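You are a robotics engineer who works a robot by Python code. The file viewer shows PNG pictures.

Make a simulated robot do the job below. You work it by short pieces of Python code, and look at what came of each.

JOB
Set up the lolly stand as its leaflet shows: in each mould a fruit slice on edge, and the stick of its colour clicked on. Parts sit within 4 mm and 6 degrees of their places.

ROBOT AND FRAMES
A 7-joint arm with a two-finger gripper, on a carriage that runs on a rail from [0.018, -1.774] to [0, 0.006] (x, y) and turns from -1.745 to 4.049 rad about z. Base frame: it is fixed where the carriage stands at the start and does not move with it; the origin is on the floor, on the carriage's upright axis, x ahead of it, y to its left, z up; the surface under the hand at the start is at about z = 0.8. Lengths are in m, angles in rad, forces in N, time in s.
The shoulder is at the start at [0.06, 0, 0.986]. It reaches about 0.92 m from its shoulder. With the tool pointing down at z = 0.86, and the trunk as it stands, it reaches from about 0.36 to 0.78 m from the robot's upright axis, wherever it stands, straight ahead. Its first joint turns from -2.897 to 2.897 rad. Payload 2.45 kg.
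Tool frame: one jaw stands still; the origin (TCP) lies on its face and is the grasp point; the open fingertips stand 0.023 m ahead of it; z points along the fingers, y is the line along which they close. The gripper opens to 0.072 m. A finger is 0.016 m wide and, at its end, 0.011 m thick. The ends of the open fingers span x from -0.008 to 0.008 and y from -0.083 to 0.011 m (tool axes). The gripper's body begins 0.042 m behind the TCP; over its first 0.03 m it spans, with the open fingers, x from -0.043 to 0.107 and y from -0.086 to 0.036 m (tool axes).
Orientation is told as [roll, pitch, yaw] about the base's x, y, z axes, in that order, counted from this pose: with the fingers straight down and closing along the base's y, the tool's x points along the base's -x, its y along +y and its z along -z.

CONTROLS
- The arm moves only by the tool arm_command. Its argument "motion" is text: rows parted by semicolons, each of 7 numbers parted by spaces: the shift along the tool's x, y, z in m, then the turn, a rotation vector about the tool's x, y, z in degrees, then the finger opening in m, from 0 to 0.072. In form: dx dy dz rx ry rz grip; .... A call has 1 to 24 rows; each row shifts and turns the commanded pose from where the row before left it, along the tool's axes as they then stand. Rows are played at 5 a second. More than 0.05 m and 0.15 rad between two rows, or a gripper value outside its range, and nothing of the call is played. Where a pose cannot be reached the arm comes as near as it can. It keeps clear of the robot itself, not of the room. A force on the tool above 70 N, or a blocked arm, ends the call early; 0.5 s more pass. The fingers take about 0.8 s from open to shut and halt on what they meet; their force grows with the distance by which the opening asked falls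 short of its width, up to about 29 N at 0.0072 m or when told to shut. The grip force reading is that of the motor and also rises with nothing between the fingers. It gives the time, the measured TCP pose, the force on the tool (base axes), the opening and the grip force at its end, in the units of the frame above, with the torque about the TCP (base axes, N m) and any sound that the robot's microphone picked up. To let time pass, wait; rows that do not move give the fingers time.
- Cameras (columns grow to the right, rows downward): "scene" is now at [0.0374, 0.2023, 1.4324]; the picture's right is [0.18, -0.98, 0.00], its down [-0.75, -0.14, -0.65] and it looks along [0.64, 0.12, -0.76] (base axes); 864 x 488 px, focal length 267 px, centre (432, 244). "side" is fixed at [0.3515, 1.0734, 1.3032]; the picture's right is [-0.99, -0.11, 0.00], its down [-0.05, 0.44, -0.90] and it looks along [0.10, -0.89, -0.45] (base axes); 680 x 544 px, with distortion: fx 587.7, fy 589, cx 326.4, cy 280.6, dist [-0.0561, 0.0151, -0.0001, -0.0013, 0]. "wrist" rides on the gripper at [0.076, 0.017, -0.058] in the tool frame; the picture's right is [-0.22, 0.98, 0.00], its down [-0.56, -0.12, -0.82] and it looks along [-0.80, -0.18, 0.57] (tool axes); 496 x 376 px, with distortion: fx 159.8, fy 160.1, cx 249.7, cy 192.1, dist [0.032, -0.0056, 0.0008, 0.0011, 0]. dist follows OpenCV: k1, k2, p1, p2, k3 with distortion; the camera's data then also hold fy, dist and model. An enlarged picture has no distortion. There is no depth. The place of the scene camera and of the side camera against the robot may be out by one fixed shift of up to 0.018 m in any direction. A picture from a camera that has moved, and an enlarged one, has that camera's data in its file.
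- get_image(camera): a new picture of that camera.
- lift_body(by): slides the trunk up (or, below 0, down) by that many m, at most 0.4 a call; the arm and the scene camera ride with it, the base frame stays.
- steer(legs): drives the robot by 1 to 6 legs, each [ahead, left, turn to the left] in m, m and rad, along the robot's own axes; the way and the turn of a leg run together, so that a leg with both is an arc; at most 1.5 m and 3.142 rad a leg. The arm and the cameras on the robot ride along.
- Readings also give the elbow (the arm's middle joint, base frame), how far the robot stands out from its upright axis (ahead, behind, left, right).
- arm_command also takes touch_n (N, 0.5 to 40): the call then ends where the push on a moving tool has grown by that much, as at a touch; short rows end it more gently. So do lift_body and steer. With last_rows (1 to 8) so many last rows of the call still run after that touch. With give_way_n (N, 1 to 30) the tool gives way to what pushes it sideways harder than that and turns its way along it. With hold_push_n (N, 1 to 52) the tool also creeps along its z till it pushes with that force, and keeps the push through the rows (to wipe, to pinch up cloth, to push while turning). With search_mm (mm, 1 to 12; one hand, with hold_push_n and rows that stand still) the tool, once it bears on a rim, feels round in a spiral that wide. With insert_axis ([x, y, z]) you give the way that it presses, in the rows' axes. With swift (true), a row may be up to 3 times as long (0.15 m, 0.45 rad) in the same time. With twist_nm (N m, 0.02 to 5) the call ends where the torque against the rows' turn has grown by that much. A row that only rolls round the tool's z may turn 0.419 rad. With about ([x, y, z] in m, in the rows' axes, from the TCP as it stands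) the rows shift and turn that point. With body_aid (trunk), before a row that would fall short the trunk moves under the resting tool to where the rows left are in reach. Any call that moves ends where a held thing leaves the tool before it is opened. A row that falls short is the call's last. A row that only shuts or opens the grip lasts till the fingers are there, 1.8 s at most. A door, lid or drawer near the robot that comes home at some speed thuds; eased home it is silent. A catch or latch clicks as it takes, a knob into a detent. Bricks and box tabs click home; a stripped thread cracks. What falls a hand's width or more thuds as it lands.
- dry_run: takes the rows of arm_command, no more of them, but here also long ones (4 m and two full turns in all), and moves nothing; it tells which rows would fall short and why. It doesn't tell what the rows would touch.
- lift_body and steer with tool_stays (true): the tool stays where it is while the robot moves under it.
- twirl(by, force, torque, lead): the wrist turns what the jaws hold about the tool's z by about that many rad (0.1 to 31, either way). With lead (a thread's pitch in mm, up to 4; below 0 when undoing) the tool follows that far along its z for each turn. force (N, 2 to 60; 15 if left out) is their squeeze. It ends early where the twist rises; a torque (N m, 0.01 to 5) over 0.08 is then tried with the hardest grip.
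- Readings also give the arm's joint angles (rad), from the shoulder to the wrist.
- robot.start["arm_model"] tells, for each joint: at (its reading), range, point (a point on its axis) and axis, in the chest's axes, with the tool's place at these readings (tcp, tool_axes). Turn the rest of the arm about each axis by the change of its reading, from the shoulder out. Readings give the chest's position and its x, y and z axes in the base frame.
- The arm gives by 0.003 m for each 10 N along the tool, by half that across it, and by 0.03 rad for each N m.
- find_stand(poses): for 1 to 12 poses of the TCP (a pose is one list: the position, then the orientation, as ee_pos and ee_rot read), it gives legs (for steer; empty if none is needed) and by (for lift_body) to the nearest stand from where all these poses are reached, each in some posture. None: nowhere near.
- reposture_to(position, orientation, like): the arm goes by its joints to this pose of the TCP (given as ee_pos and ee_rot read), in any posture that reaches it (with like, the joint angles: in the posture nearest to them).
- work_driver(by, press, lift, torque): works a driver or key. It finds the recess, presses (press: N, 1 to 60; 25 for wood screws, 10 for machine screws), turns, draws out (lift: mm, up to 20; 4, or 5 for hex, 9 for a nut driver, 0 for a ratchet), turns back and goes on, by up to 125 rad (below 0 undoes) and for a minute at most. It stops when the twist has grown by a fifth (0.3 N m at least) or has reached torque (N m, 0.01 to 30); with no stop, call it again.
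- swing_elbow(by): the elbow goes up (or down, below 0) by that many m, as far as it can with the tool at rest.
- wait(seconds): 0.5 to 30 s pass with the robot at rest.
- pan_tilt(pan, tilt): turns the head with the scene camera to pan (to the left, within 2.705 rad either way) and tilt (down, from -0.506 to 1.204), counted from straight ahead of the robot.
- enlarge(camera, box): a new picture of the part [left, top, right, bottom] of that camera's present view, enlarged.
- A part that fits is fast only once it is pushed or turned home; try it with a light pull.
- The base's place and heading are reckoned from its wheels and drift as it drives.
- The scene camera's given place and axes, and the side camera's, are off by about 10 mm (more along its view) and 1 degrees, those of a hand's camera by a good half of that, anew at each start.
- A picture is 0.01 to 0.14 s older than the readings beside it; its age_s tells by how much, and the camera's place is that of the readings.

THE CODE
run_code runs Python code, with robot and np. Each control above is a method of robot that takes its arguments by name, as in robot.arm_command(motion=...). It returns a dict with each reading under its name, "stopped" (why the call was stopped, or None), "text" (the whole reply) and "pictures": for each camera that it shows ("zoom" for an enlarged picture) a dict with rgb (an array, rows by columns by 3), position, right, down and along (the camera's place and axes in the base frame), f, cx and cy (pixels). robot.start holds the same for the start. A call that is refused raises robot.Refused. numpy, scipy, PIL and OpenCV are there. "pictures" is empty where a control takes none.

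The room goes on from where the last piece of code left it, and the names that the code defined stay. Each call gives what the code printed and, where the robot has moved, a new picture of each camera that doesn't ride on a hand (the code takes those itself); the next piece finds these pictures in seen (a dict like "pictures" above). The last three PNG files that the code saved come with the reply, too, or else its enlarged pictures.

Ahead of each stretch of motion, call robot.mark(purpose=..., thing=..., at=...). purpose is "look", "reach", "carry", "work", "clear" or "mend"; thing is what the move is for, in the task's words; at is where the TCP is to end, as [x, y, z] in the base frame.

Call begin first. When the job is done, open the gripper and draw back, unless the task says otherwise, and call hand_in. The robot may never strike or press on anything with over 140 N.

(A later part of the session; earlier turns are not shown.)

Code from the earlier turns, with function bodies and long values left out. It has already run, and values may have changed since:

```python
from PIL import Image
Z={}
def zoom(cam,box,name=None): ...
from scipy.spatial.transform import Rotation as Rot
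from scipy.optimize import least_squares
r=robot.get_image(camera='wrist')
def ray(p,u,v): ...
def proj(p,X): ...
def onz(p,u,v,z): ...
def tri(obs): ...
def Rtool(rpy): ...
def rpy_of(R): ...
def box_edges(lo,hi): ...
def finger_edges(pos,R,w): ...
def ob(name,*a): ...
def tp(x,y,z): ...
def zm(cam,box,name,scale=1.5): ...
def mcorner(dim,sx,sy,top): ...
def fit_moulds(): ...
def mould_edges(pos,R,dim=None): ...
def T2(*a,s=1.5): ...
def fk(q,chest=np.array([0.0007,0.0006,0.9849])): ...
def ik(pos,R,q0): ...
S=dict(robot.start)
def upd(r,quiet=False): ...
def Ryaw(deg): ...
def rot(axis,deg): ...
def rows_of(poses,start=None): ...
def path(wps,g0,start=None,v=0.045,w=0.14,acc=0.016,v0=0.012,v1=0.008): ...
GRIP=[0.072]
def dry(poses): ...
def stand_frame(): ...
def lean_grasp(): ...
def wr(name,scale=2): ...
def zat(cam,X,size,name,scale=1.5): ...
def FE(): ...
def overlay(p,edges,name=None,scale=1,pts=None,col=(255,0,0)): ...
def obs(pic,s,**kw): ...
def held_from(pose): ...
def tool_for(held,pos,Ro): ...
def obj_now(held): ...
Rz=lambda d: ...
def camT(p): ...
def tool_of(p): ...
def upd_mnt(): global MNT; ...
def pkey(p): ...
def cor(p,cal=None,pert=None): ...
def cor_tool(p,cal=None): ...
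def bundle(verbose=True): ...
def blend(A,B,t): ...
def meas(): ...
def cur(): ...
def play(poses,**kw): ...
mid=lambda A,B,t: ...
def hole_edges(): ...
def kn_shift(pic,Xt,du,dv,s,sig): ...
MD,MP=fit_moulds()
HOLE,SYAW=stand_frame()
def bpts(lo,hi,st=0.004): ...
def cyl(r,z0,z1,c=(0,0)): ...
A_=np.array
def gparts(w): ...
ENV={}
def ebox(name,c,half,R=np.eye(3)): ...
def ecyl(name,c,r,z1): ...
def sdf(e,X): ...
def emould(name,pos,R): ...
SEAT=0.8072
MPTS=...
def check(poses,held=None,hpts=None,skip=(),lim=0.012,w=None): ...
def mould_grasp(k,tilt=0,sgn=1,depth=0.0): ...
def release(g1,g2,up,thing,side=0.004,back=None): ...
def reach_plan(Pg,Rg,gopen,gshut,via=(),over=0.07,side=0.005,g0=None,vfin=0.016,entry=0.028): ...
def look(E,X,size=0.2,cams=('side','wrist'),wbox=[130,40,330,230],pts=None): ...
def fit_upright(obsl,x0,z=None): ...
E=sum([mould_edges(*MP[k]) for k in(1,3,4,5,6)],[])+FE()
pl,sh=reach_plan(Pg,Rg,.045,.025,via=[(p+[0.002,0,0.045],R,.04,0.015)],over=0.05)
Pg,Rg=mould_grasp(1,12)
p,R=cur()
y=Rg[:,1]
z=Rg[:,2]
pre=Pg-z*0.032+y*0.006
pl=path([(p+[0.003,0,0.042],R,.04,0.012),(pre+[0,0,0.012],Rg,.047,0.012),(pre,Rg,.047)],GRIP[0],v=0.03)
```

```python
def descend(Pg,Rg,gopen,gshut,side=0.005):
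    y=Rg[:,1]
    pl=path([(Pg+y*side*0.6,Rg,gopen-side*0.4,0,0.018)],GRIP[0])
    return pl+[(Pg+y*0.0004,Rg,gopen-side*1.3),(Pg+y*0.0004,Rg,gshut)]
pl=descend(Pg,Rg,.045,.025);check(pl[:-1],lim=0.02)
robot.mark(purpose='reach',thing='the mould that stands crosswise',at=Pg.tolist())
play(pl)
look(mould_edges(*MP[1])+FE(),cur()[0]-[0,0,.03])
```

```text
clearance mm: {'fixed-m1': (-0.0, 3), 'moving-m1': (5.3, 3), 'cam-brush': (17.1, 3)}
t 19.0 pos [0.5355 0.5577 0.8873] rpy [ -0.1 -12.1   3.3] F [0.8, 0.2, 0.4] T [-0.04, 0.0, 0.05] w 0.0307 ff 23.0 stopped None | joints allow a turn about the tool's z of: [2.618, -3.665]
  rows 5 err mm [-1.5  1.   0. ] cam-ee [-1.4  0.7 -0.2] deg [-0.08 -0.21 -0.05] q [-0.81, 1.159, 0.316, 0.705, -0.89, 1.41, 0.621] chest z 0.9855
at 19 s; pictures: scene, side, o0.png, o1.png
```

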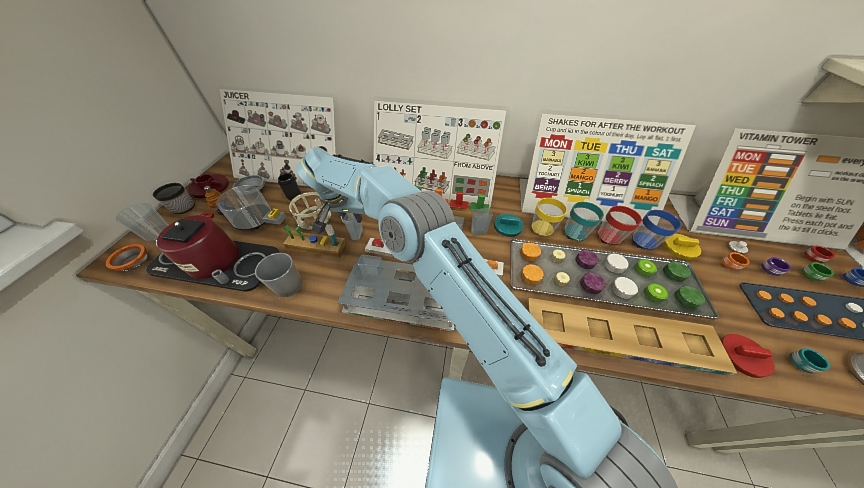

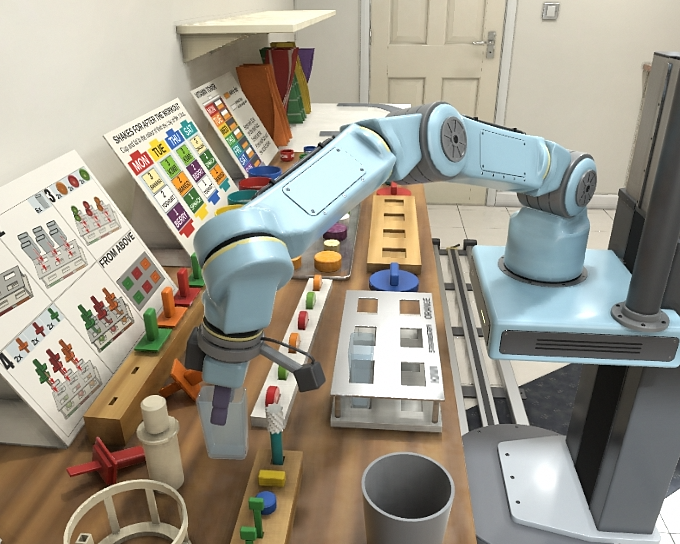

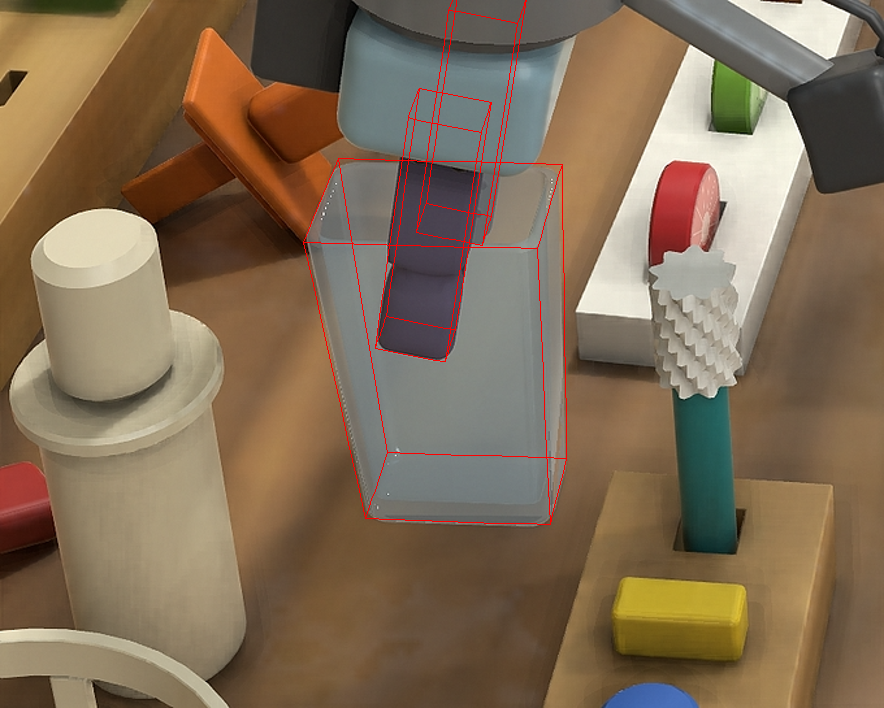

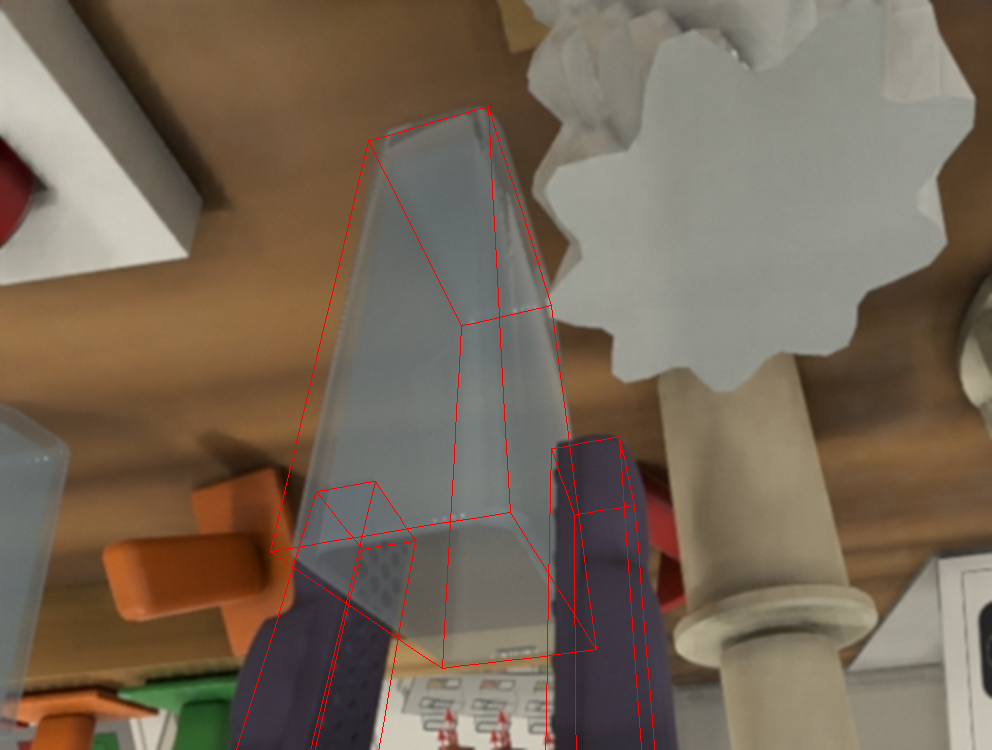

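```python
def grab_mould(k):
    t,Rh=held_from(MP[k]);p,R=cur()
    # the jaws set the mould's flat sides square to the closing line
    s=np.sign(Rh[1,0]);ax=np.cross(Rh[:,0]*s,[0,1,0]);Rc=Rot.from_rotvec(ax).as_matrix()
    rim=t+Rh[:,2]*MD[4];rim[1]=-S['width']/2;Rh=Rc@Rh
    ENV.pop('m%d'%k,None)
    return rim-Rh[:,2]*MD[4],Rh
def carry_plan(held,tgt,Ro,zc,g,lift=0.03,lean=0.0,f1=0.12,f2=0.9,r1=0.04,r2=0.03,endv=0.008):
    p,R=cur();o,_=obj_now(held);Pt,Rt=tool_for(held,tgt,Ro)
    d=Pt-p;d[2]=0
    a=p+d*lean+[0,0,zc-o[2]];b=Pt+[0,0,zc-tgt[2]]
    return path([(p+[0,0,lift]+d*lean*0.15,R,g,0.02),(a,mid(R,Rt,f1),g,r1),(b,mid(R,Rt,f2) if f2<1 else Rt,g,r2),(Pt,Rt,g)],g,v1=endv)
HELD=grab_mould(1);print(HELD)
tgt=HOLE['nl']+[0,0,0.008]
pl=carry_plan(HELD,tgt,Rz(180+SYAW),0.918,.025,lean=0.3,f1=0.25,f2=1)
for P,Q,g in pl: print(P,P+Q@HELD[0],np.degrees(rpy_of(Q)).round(1))
check(pl,HELD,MPTS,w=.031);dry(pl+[(pl[-1][0]-[0,0,.055],pl[-1][1],.025)])
```

```text
(array([ 0.0153, -0.0153,  0.0855]), array([[ 0.    ,  0.9778, -0.2096],
       [ 1.    , -0.    , -0.    ],
       [-0.    , -0.2096, -0.9778]]))
[0.5292 0.554  0.9048] [0.5331 0.5388 0.818 ] [ -0.  -12.1   3.3]
[0.5152 0.5461 0.932 ] [0.52   0.5312 0.8453] [ -0.  -12.1   7. ]
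[0.4944 0.5345 0.963 ] [0.5012 0.5204 0.8762] [ -0.  -12.1  14.7]
[0.4721 0.522  0.9905] [0.4808 0.5089 0.9038] [ -0.  -12.1  22.4]
[0.4526 0.511  1.0015] [0.4629 0.4992 0.9147] [ -0.  -12.1  30.1]
[0.4349 0.5011 1.0047] [0.4467 0.4908 0.9179] [ -0.  -12.1  37.9]
[0.4159 0.4905 1.0048] [0.429  0.4818 0.918 ] [ -0.  -12.1  45.6]
[0.3969 0.4798 1.0048] [0.411 0.473 0.918] [ -0.  -12.1  53.4]
[0.3779 0.4691 1.0048] [0.3928 0.4643 0.918 ] [ -0.  -12.1  61.1]
[0.3588 0.4585 1.0048] [0.3742 0.4557 0.918 ] [ -0.  -12.1  68.8]
[0.3398 0.4478 1.0048] [0.3554 0.4471 0.918 ] [ -0.  -12.1  76.6]
[0.3219 0.4377 1.0035] [0.3375 0.4392 0.9167] [ -0.  -12.1  84.3]
[0.3083 0.4301 0.9916] [0.3236 0.4333 0.9049] [ -0.  -12.1  90.6]
[0.3053 0.4285 0.9621] [0.3206 0.4316 0.8753] [ -0.  -12.1  90.6]
[0.3053 0.4285 0.9469] [0.3206 0.4316 0.8601] [ -0.  -12.1  90.6]
  clearance mm: {'held-table': (6.4, 0), 'held-stand': (8.1, 14)}
every row is in reach
at 19 s; pictures: scene, side
```

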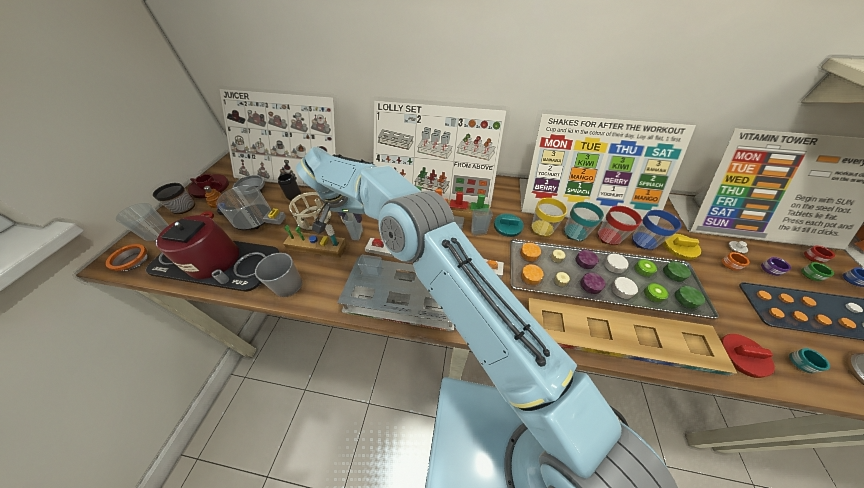

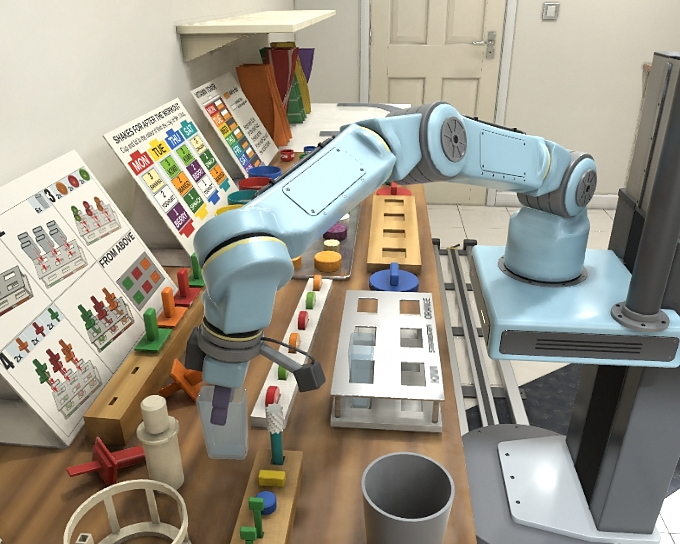

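```python
robot.mark(purpose='carry',thing='the mould to the near kiwi hole of the stand',at=(pl[-1][0]-[0,0,.053]).tolist())
play(pl)
def look_hole(k):
    E=mould_edges(*obj_now(HELD))+hole_edges()+FE()
    look(E,HOLE[k]+[0,0,.035],0.18,cams=('side','scene','wrist'),wbox=[110,0,330,200])
    print('held - hole',obj_now(HELD)[0]-HOLE[k])
look_hole('nl')
```

```text
t 22.4 pos [0.3061 0.4279 0.9476] rpy [  0.2 -12.2  90.7] F [-0.5, 0.0, -0.4] T [-0.01, 0.02, -0.03] w 0.0307 ff 22.4 stopped None | joints allow a turn about the tool's z of: [4.887, -2.967]
  rows 15 err mm [ 0.6 -1.2  0.2] cam-ee [-0.4 -1.2 -1. ] deg [0.16 0.19 0.15] q [-0.396, 0.588, 0.84, 1.936, -0.747, 0.766, -0.264] chest z 0.9852
held - hole [ 0.0001 -0.0005  0.0081]
at 22 s; pictures: scene, side, o0.png, o1.png, o2.png
```

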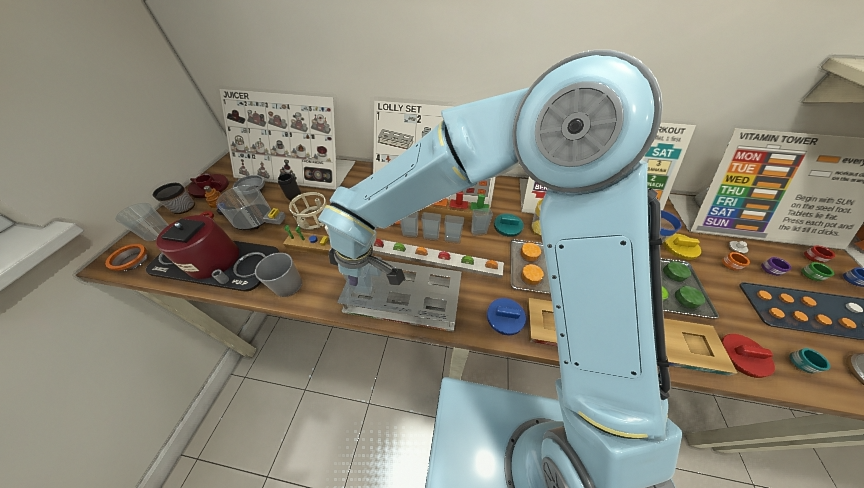

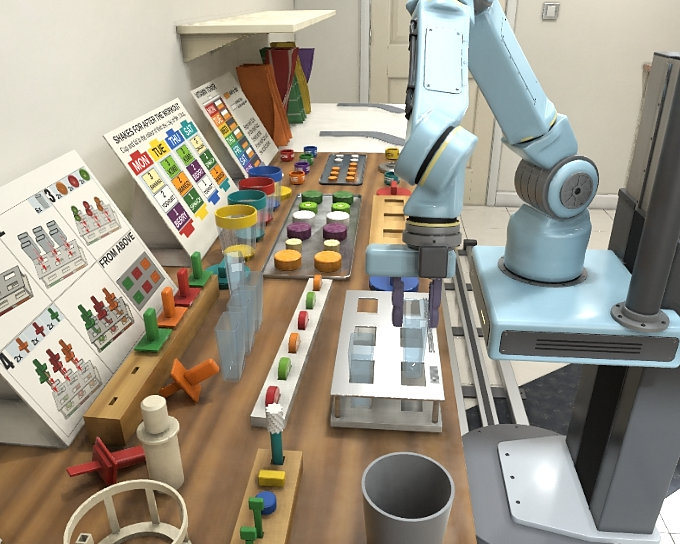

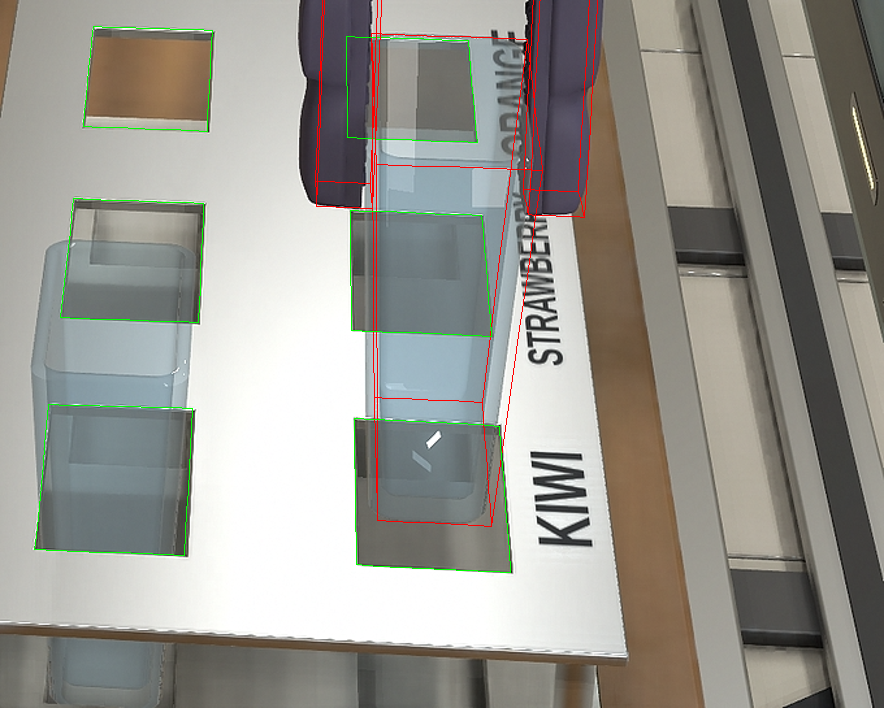

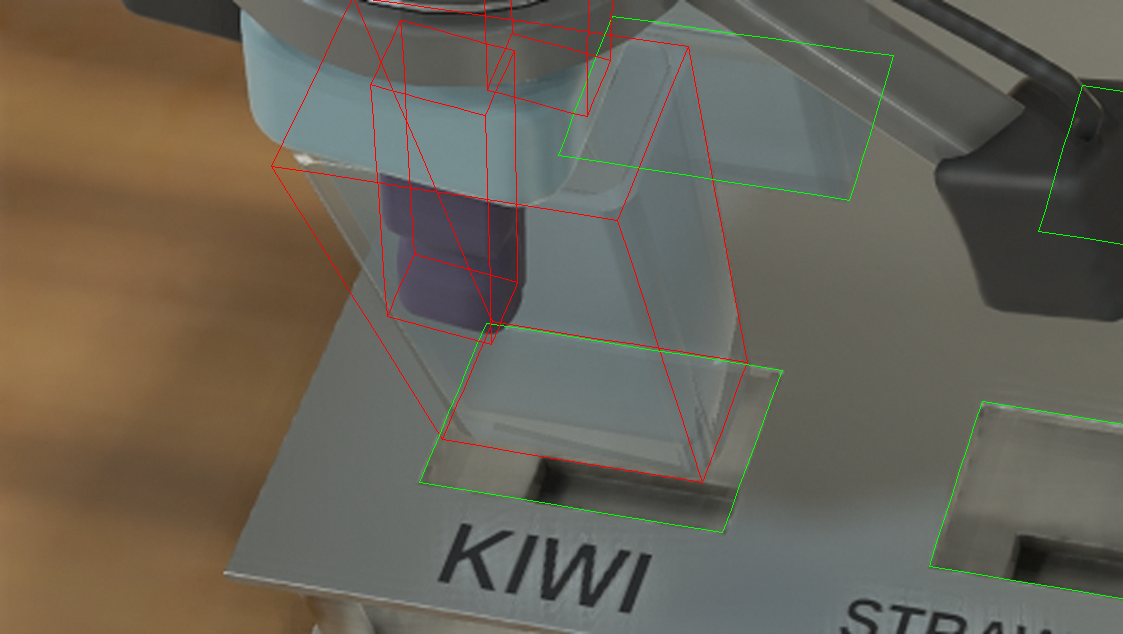

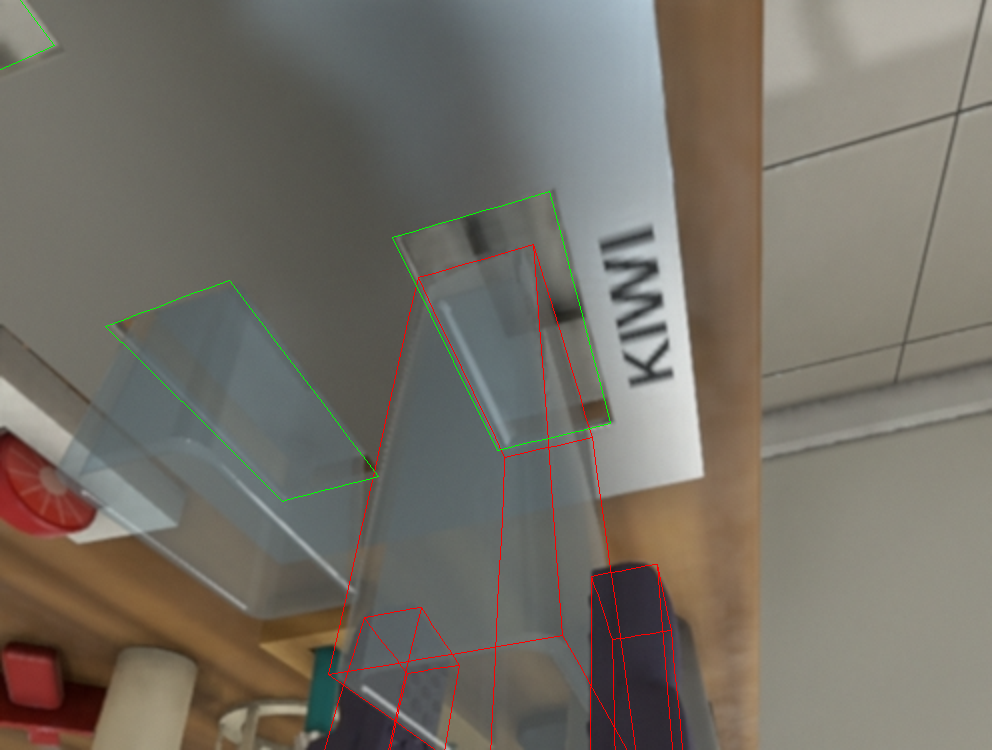

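```python
def lower(dx,dy,g,touch=4,extra=0.004):
    p,R=cur();o,_=obj_now(HELD);tot=o[2]-SEAT
    a=p+[dx,dy,-0.008]
    ds=list(np.linspace(0,tot-0.008-0.005,4)[1:])+[tot-0.008-0.001,tot-0.008+extra]
    r=play([(a,R,g)]+[(a-[0,0,d],R,g) for d in ds],touch_n=touch)
    print('bottom at',obj_now(HELD)[0]);return r
lower(-0.0015,0.0017,.025)
look(mould_edges(*obj_now(HELD))+hole_edges()+FE(),HOLE['nl'],0.18,cams=('side',))
```

```text
t 25.5 pos [0.3042 0.4287 0.8951] rpy [  0.1 -12.2  90.6] F [0.3, 0.6, 0.3] T [-0.03, 0.03, 0.03] w 0.0307 ff 22.4 stopped stopped in row 6: the force on the tool changed by as much as was asked; the commanded pose now lies on the row's line, as far along as the tool got | joints allow a turn about the tool's z of: [5.061, -3.142] stopped in row 6: the force on the tool changed by as much as was asked; the commanded pose now lies on the row's line, as far along as the tool got
  rows 6 err mm [-0.2 -0.9  4.4] cam-ee [-0.6 -0.1 -1.3] deg [0.04 0.04 0.  ] q [-0.466, 0.665, 0.752, 1.981, -0.833, 0.63, -0.12] chest z 0.9854
bottom at [0.319  0.432  0.8076]
at 25 s; pictures: scene, side, o0.png
```

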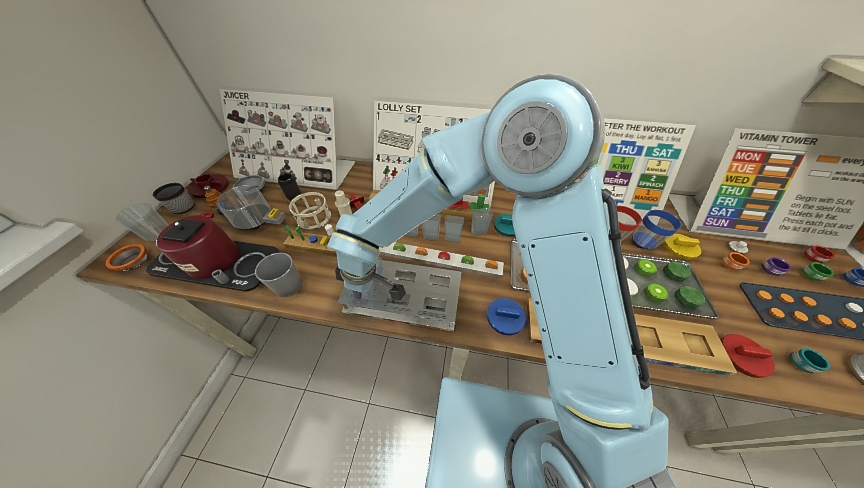

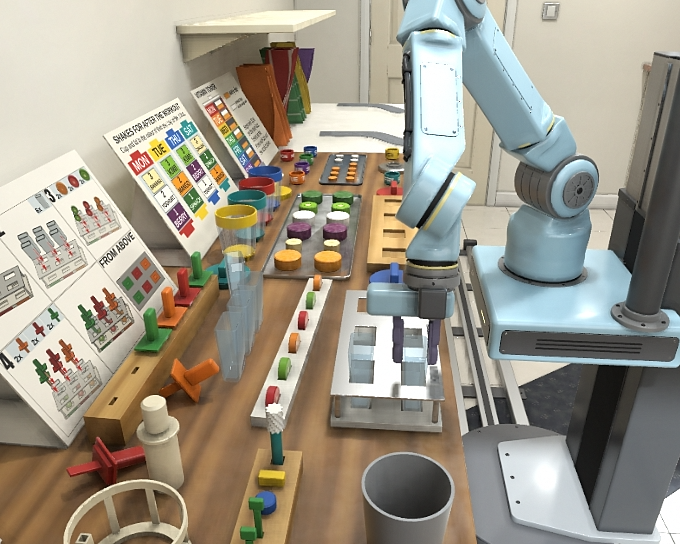

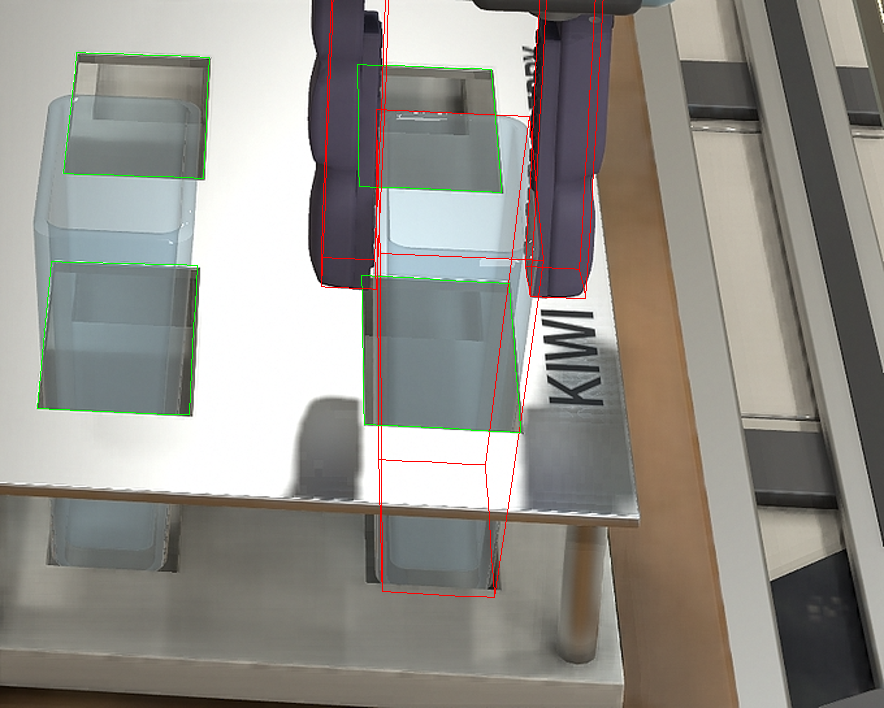

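```python
def look(E,X,size=0.2,cams=('side','wrist'),wbox=[130,40,330,230],pts=None,hgt=560):
    ims=[]
    for c in cams:
        n='v_'+c
        if c=='wrist': zm('wrist',wbox,n,0)
        else: zat(c,X,size*(1.3 if c=='scene' else 1),n,0)
        s=hgt/Z[n]['rgb'].shape[0];im=overlay(cor(Z[n]),E,None,s,pts=pts);Z[n]['s']=s
        if c=='scene': im=im.crop((int(im.width*0.16),0,int(im.width*0.84),im.height))
        ims.append(im)
    M=Image.new('RGB',(sum(i.width for i in ims),hgt));x=0
    for i in ims: M.paste(i,(x,0));x+=i.width
    M.save('o.png')
def pre_plan(Pg,Rg,gopen,via=(),back=0.034,side=0.006,over=0.03):
    pre=Pg-Rg[:,2]*back+Rg[:,1]*side
    return path(list(via)+[(pre+[0,0,over],Rg,gopen,over*0.9),(pre,Rg,gopen)],GRIP[0],v1=0.012)
emould('nl',A_([*HOLE['nl'][:2],SEAT]),Rz(SYAW))
release(.036,.041,0.04,'the second mould')
Pg,Rg=mould_grasp(3,0,-1);print(np.degrees(rpy_of(Rg)))
pl=pre_plan(Pg,Rg,.046,via=[(cur()[0]+[0.03,-0.005,0.018],cur()[1],.043,0.025)])
check(pl)
robot.mark(purpose='reach',thing='the third mould',at=Pg.tolist())
play(pl)
look(mould_edges(*MP[3])+FE(),cur()[0]-[0,0,.04],0.18)
```

```text
t 27.0 pos [0.2995 0.4204 0.9343] rpy [  0.1 -12.2  90.6] F [-0.9, 0.2, -0.2] T [0.01, 0.01, 0.0] w 0.0408 ff 0.1 stopped None | joints allow a turn about the tool's z of: [4.887, -2.967]
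  rows 4 err mm [-0.3  0.1  0.8] cam-ee [ 0.5 -0.3  0. ] deg [ 0.04  0.02 -0.04] q [-0.396, 0.592, 0.831, 1.983, -0.77, 0.712, -0.206] chest z 0.9854
[ 0.      0.     91.5231]
  clearance mm: {}
t 29.0 pos [0.5544 0.3801 0.9229] rpy [ 0.1 -0.2 91.7] F [0.3, 0.0, -0.4] T [0.03, 0.0, 0.05] w 0.0456 ff 0.1 stopped None | joints allow a turn about the tool's z of: [5.934, -2.094]
  rows 8 err mm [1.6 0.4 1.3] cam-ee [-1.5 -1.4 -0.3] deg [0.06 0.17 0.15] q [-0.311, 0.915, 0.674, 1.272, -0.953, 1.353, -0.956] chest z 0.9847
at 29 s; pictures: scene, side, o.png
```

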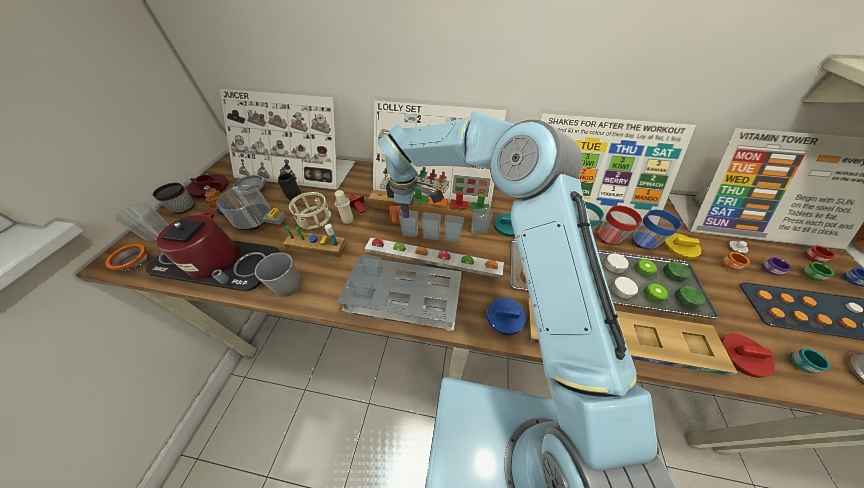

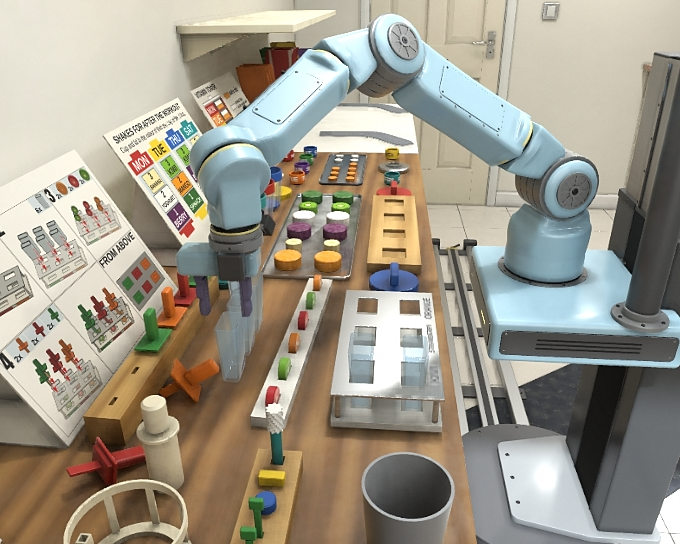

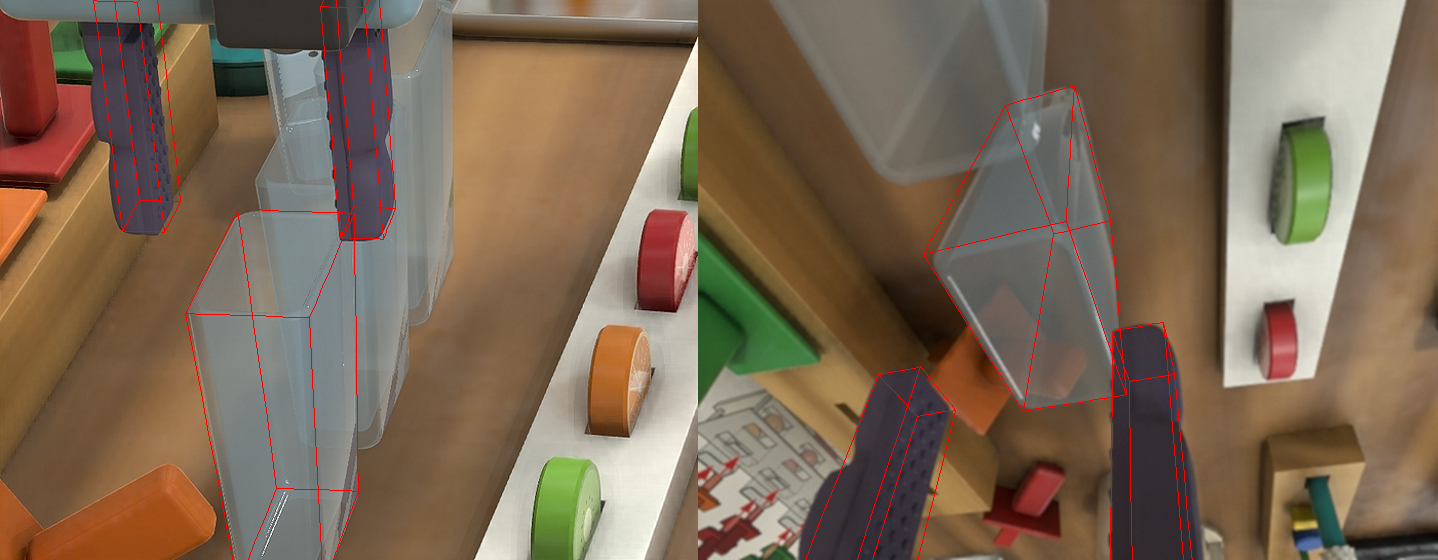

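```python
def look_hole(k):
    E=mould_edges(*obj_now(HELD))+hole_edges()+FE()
    look(E,HOLE[k]+[0,0,.03],0.13,cams=('side','scene','wrist'),wbox=[130,10,330,190],hgt=520)
    print('held - hole',obj_now(HELD)[0]-HOLE[k],'px/mm side',Z['v_side']['s']*680/130,'scene',Z['v_scene']['s']*864/169)
def take_mould(k,hole,zc,**kw):
    global HELD
    play(descend(Pg,Rg,.045,.025))
    assert 0.029<S['width']<0.033 and S['finger_force']>10
    HELD=grab_mould(k);print(HELD[0])
    pl=carry_plan(HELD,HOLE[hole]+[0,0,0.008],Rz(SYAW),zc,.025,f2=1,**kw)
    check(pl,HELD,MPTS,w=.031)
    return pl
def go_hole(pl,hole,what):
    robot.mark(purpose='carry',thing='the mould to the %s hole of the stand'%what,at=(pl[-1][0]-[0,0,.053]).tolist())
    play(pl);look_hole(hole)
pl=take_mould(3,'nm',0.885,lean=0.3)
for P,Q,g in pl: print(P+Q@HELD[0])
```

```text
t 30.7 pos [0.5561 0.3803 0.8862] rpy [ 0.1  0.1 91.7] F [-0.6, -0.2, 0.0] T [0.0, 0.02, -0.01] w 0.0306 ff 22.2 stopped None | joints allow a turn about the tool's z of: [5.76, -2.094]
  rows 5 err mm [-1.1  0.5 -0.9] cam-ee [ 0.9 -1.4  0.5] deg [-0.1   0.12  0.19] q [-0.316, 0.963, 0.654, 1.286, -0.956, 1.283, -0.92] chest z 0.9847
[ 0.0002 -0.0153  0.0865]
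  clearance mm: {'held-table': (6.2, 0), 'held-stand': (8.1, 8)}
[0.5656 0.3785 0.8176]
[0.546  0.3758 0.8432]
[0.5133 0.3711 0.8694]
[0.4741 0.3655 0.8838]
[0.4322 0.3595 0.885 ]
[0.3902 0.3535 0.885 ]
[0.3496 0.3477 0.885 ]
[0.3244 0.3441 0.8743]
[0.3215 0.3437 0.8601]
at 31 s; pictures: scene, side
```

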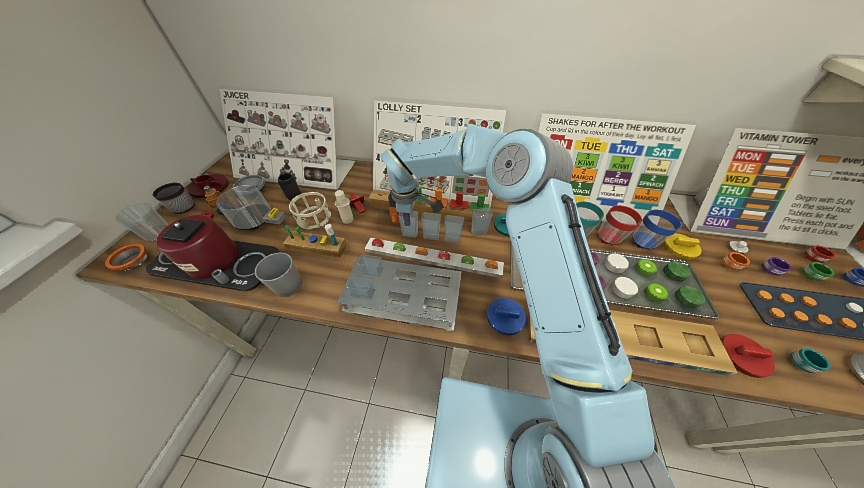

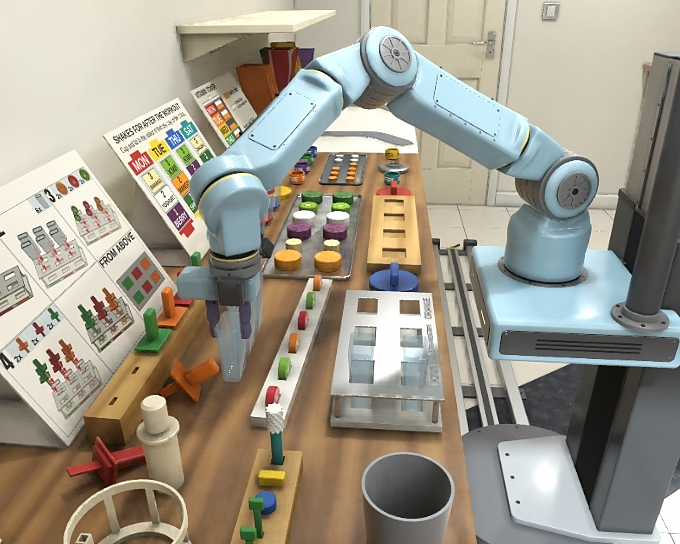

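```python
go_hole(pl,'nm','near strawberry')
```

```text
t 33.0 pos [0.3073 0.3441 0.9446] rpy [ 0.2  0.1 90.6] F [-0.3, 0.4, 0.1] T [0.03, -0.01, 0.01] w 0.0306 ff 22.6 stopped None | joints allow a turn about the tool's z of: [4.887, -2.967]
  rows 9 err mm [ 1.1  0.7 -1.7] cam-ee [0.1 0.8 0.7] deg [-0.04  0.23  0.04] q [-0.311, 0.503, 0.829, 2.058, -0.759, 0.934, -0.38] chest z 0.9855
held - hole [0.0004 0.0003 0.0071] px/mm side 4.990825688073395 scene 5.44766708701135
at 33 s; pictures: scene, side, o.png
```

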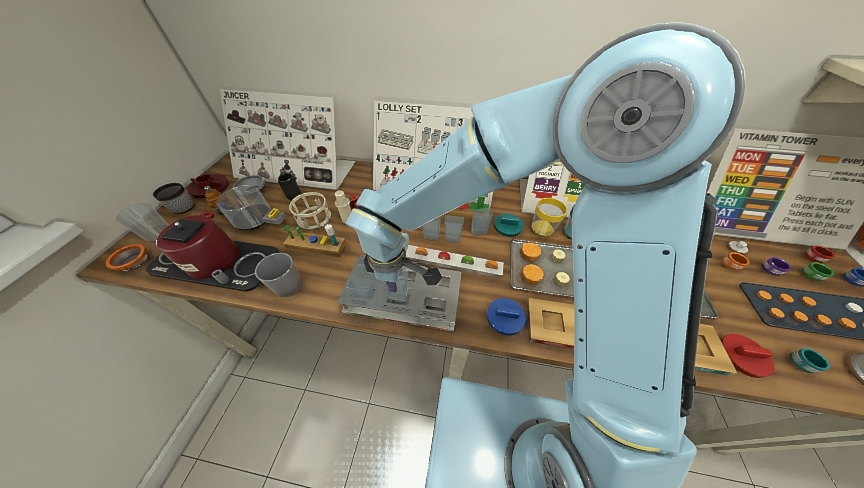

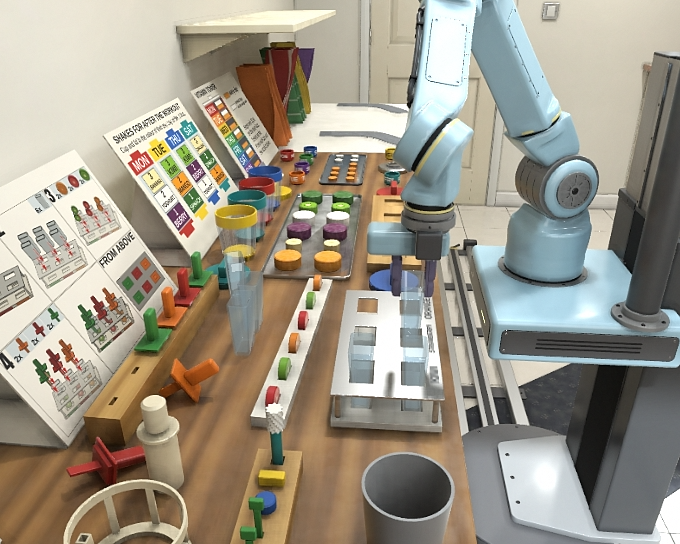

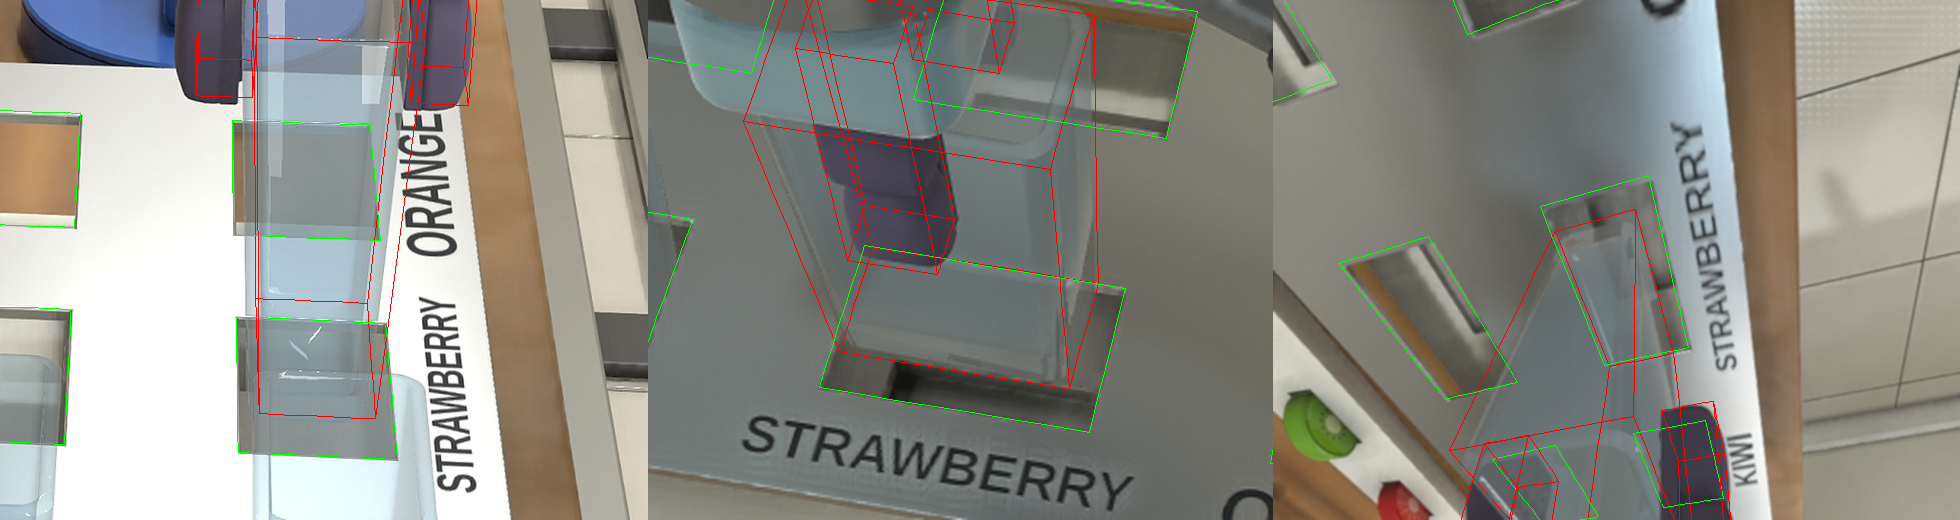

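```python
def seat_and_next(dx,dy,hole,what,knext,nextname,via_up=0.02):
    global Pg,Rg
    r=lower(dx,dy,.025)
    assert abs(obj_now(HELD)[0][2]-SEAT)<0.0022,'not seated'
    emould(hole,A_([*HOLE[hole][:2],SEAT]),Rz(SYAW))
    release(.036,.041,0.04,what)
    if knext is None: return
    Pg,Rg=mould_grasp(knext,0,-1)
    pl=pre_plan(Pg,Rg,.046,via=[(cur()[0]+[0.03,0,via_up],cur()[1],.043,0.025)])
    check(pl)
    robot.mark(purpose='reach',thing=nextname,at=Pg.tolist())
    play(pl)
    look(mould_edges(*MP[knext])+FE(),cur()[0]-[0,0,.04],0.18)
seat_and_next(-0.0021,0.0002,'nm','the third mould',4,'the fourth mould')
```

```text
t 36.0 pos [0.3058 0.3445 0.8937] rpy [ 0.1  0.1 90.6] F [1.1, -0.6, 1.7] T [-0.02, -0.07, 0.0] w 0.0306 ff 23.4 stopped stopped in row 6: the force on the tool changed by as much as was asked; the commanded pose now lies on the row's line, as far along as the tool got | joints allow a turn about the tool's z of: [5.061, -2.967] stopped in row 6: the force on the tool changed by as much as was asked; the commanded pose now lies on the row's line, as far along as the tool got
  rows 6 err mm [0.1 0.3 3.7] cam-ee [-2.   0.3 -0.6] deg [-0.02 -0.01  0.02] q [-0.382, 0.59, 0.75, 2.11, -0.85, 0.794, -0.222] chest z 0.9857
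bottom at [0.3199 0.3445 0.8069]
t 37.4 pos [0.2997 0.3459 0.9346] rpy [ 0.   0.  90.6] F [0.1, 0.6, -0.2] T [0.02, 0.03, 0.02] w 0.0406 ff 0.0 stopped None | joints allow a turn about the tool's z of: [4.887, -2.967]
  rows 4 err mm [-0.6  0.8  0.7] cam-ee [ 1.1 -0.9 -1. ] deg [ 0.05 -0.19 -0.02] q [-0.333, 0.513, 0.819, 2.082, -0.78, 0.895, -0.325] chest z 0.986
  clearance mm: {}
t 39.7 pos [0.5517 0.3132 0.9223] rpy [ 0.  -0.1 90.6] F [0.2, -0.3, 0.3] T [-0.01, 0.04, -0.03] w 0.0457 ff 0.2 stopped None | joints allow a turn about the tool's z of: [6.109, -2.094]
  rows 8 err mm [-2.1  0.4  0.7] cam-ee [-1.6 -1.1 -0.4] deg [-0.02 -0.01 -0.37] q [-0.168, 0.827, 0.688, 1.473, -0.911, 1.23, -0.937] chest z 0.985
at 40 s; pictures: scene, side, o.png
```

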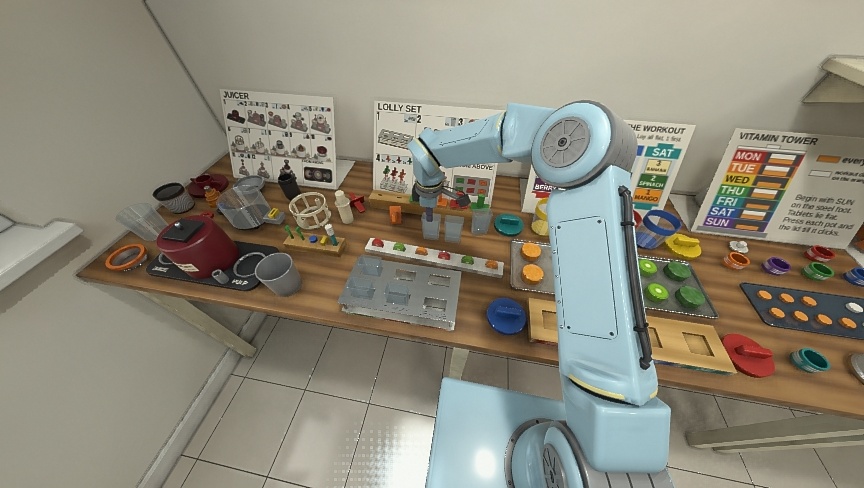

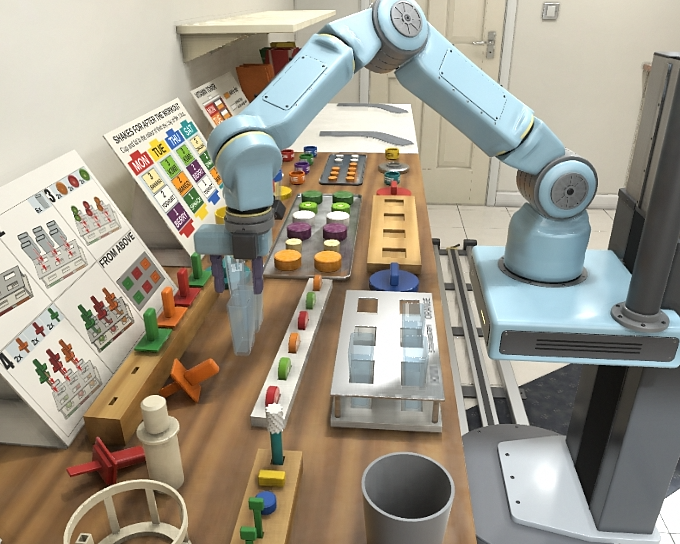

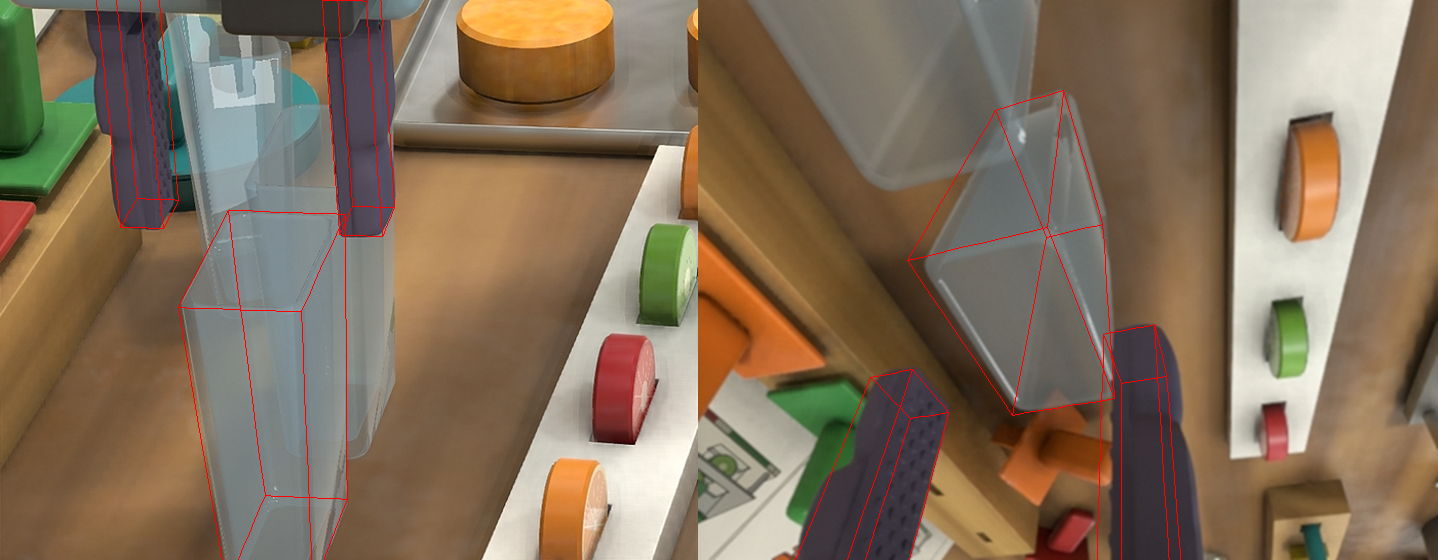

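```python
BIAS=A_([-0.0015,0.0005,0])
def take_mould(k,hole,zc,**kw):
    global HELD
    play(descend(Pg,Rg,.045,.025))
    assert 0.029<S['width']<0.033 and S['finger_force']>10
    HELD=grab_mould(k);print(HELD[0])
    pl=carry_plan(HELD,HOLE[hole]+BIAS+[0,0,0.008],Rz(SYAW),zc,.025,f2=1,**kw)
    b=check(pl,HELD,MPTS,w=.031)
    return pl
pl=take_mould(4,'fm',0.885,lean=0.35)
go_hole(pl,'fm','far strawberry')
```

```text
t 41.5 pos [0.559  0.3125 0.8858] rpy [-0.1 -0.1 91.2] F [-0.3, -0.5, 0.9] T [0.01, -0.03, -0.02] w 0.0307 ff 22.6 stopped None | joints allow a turn about the tool's z of: [6.109, -2.094]
  rows 5 err mm [ 0.  -0.3 -1. ] cam-ee [-0.7 -0.8  1.2] deg [ 0.04 -0.05  0.14] q [-0.176, 0.885, 0.663, 1.475, -0.923, 1.166, -0.913] chest z 0.985
[-0.0001 -0.0153  0.0865]
  clearance mm: {'held-table': (5.9, 0), 'held-stand': (8.1, 7)}
t 43.6 pos [0.3702 0.3437 0.9453] rpy [-0.3  0.  90.6] F [-0.2, -1.1, 0.3] T [0.0, -0.05, 0.03] w 0.0307 ff 23.1 stopped None | joints allow a turn about the tool's z of: [6.109, -2.618]
  rows 8 err mm [-0.9 -0.8 -1.6] cam-ee [-1.   0.3 -0.5] deg [ 0.02 -0.22  0.  ] q [-0.264, 0.567, 0.787, 1.929, -0.799, 1.005, -0.522] chest z 0.9852
held - hole [-0.0018  0.0001  0.0072] px/mm side 4.990825688073395 scene 5.44766708701135
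at 44 s; pictures: scene, side, o.png
```

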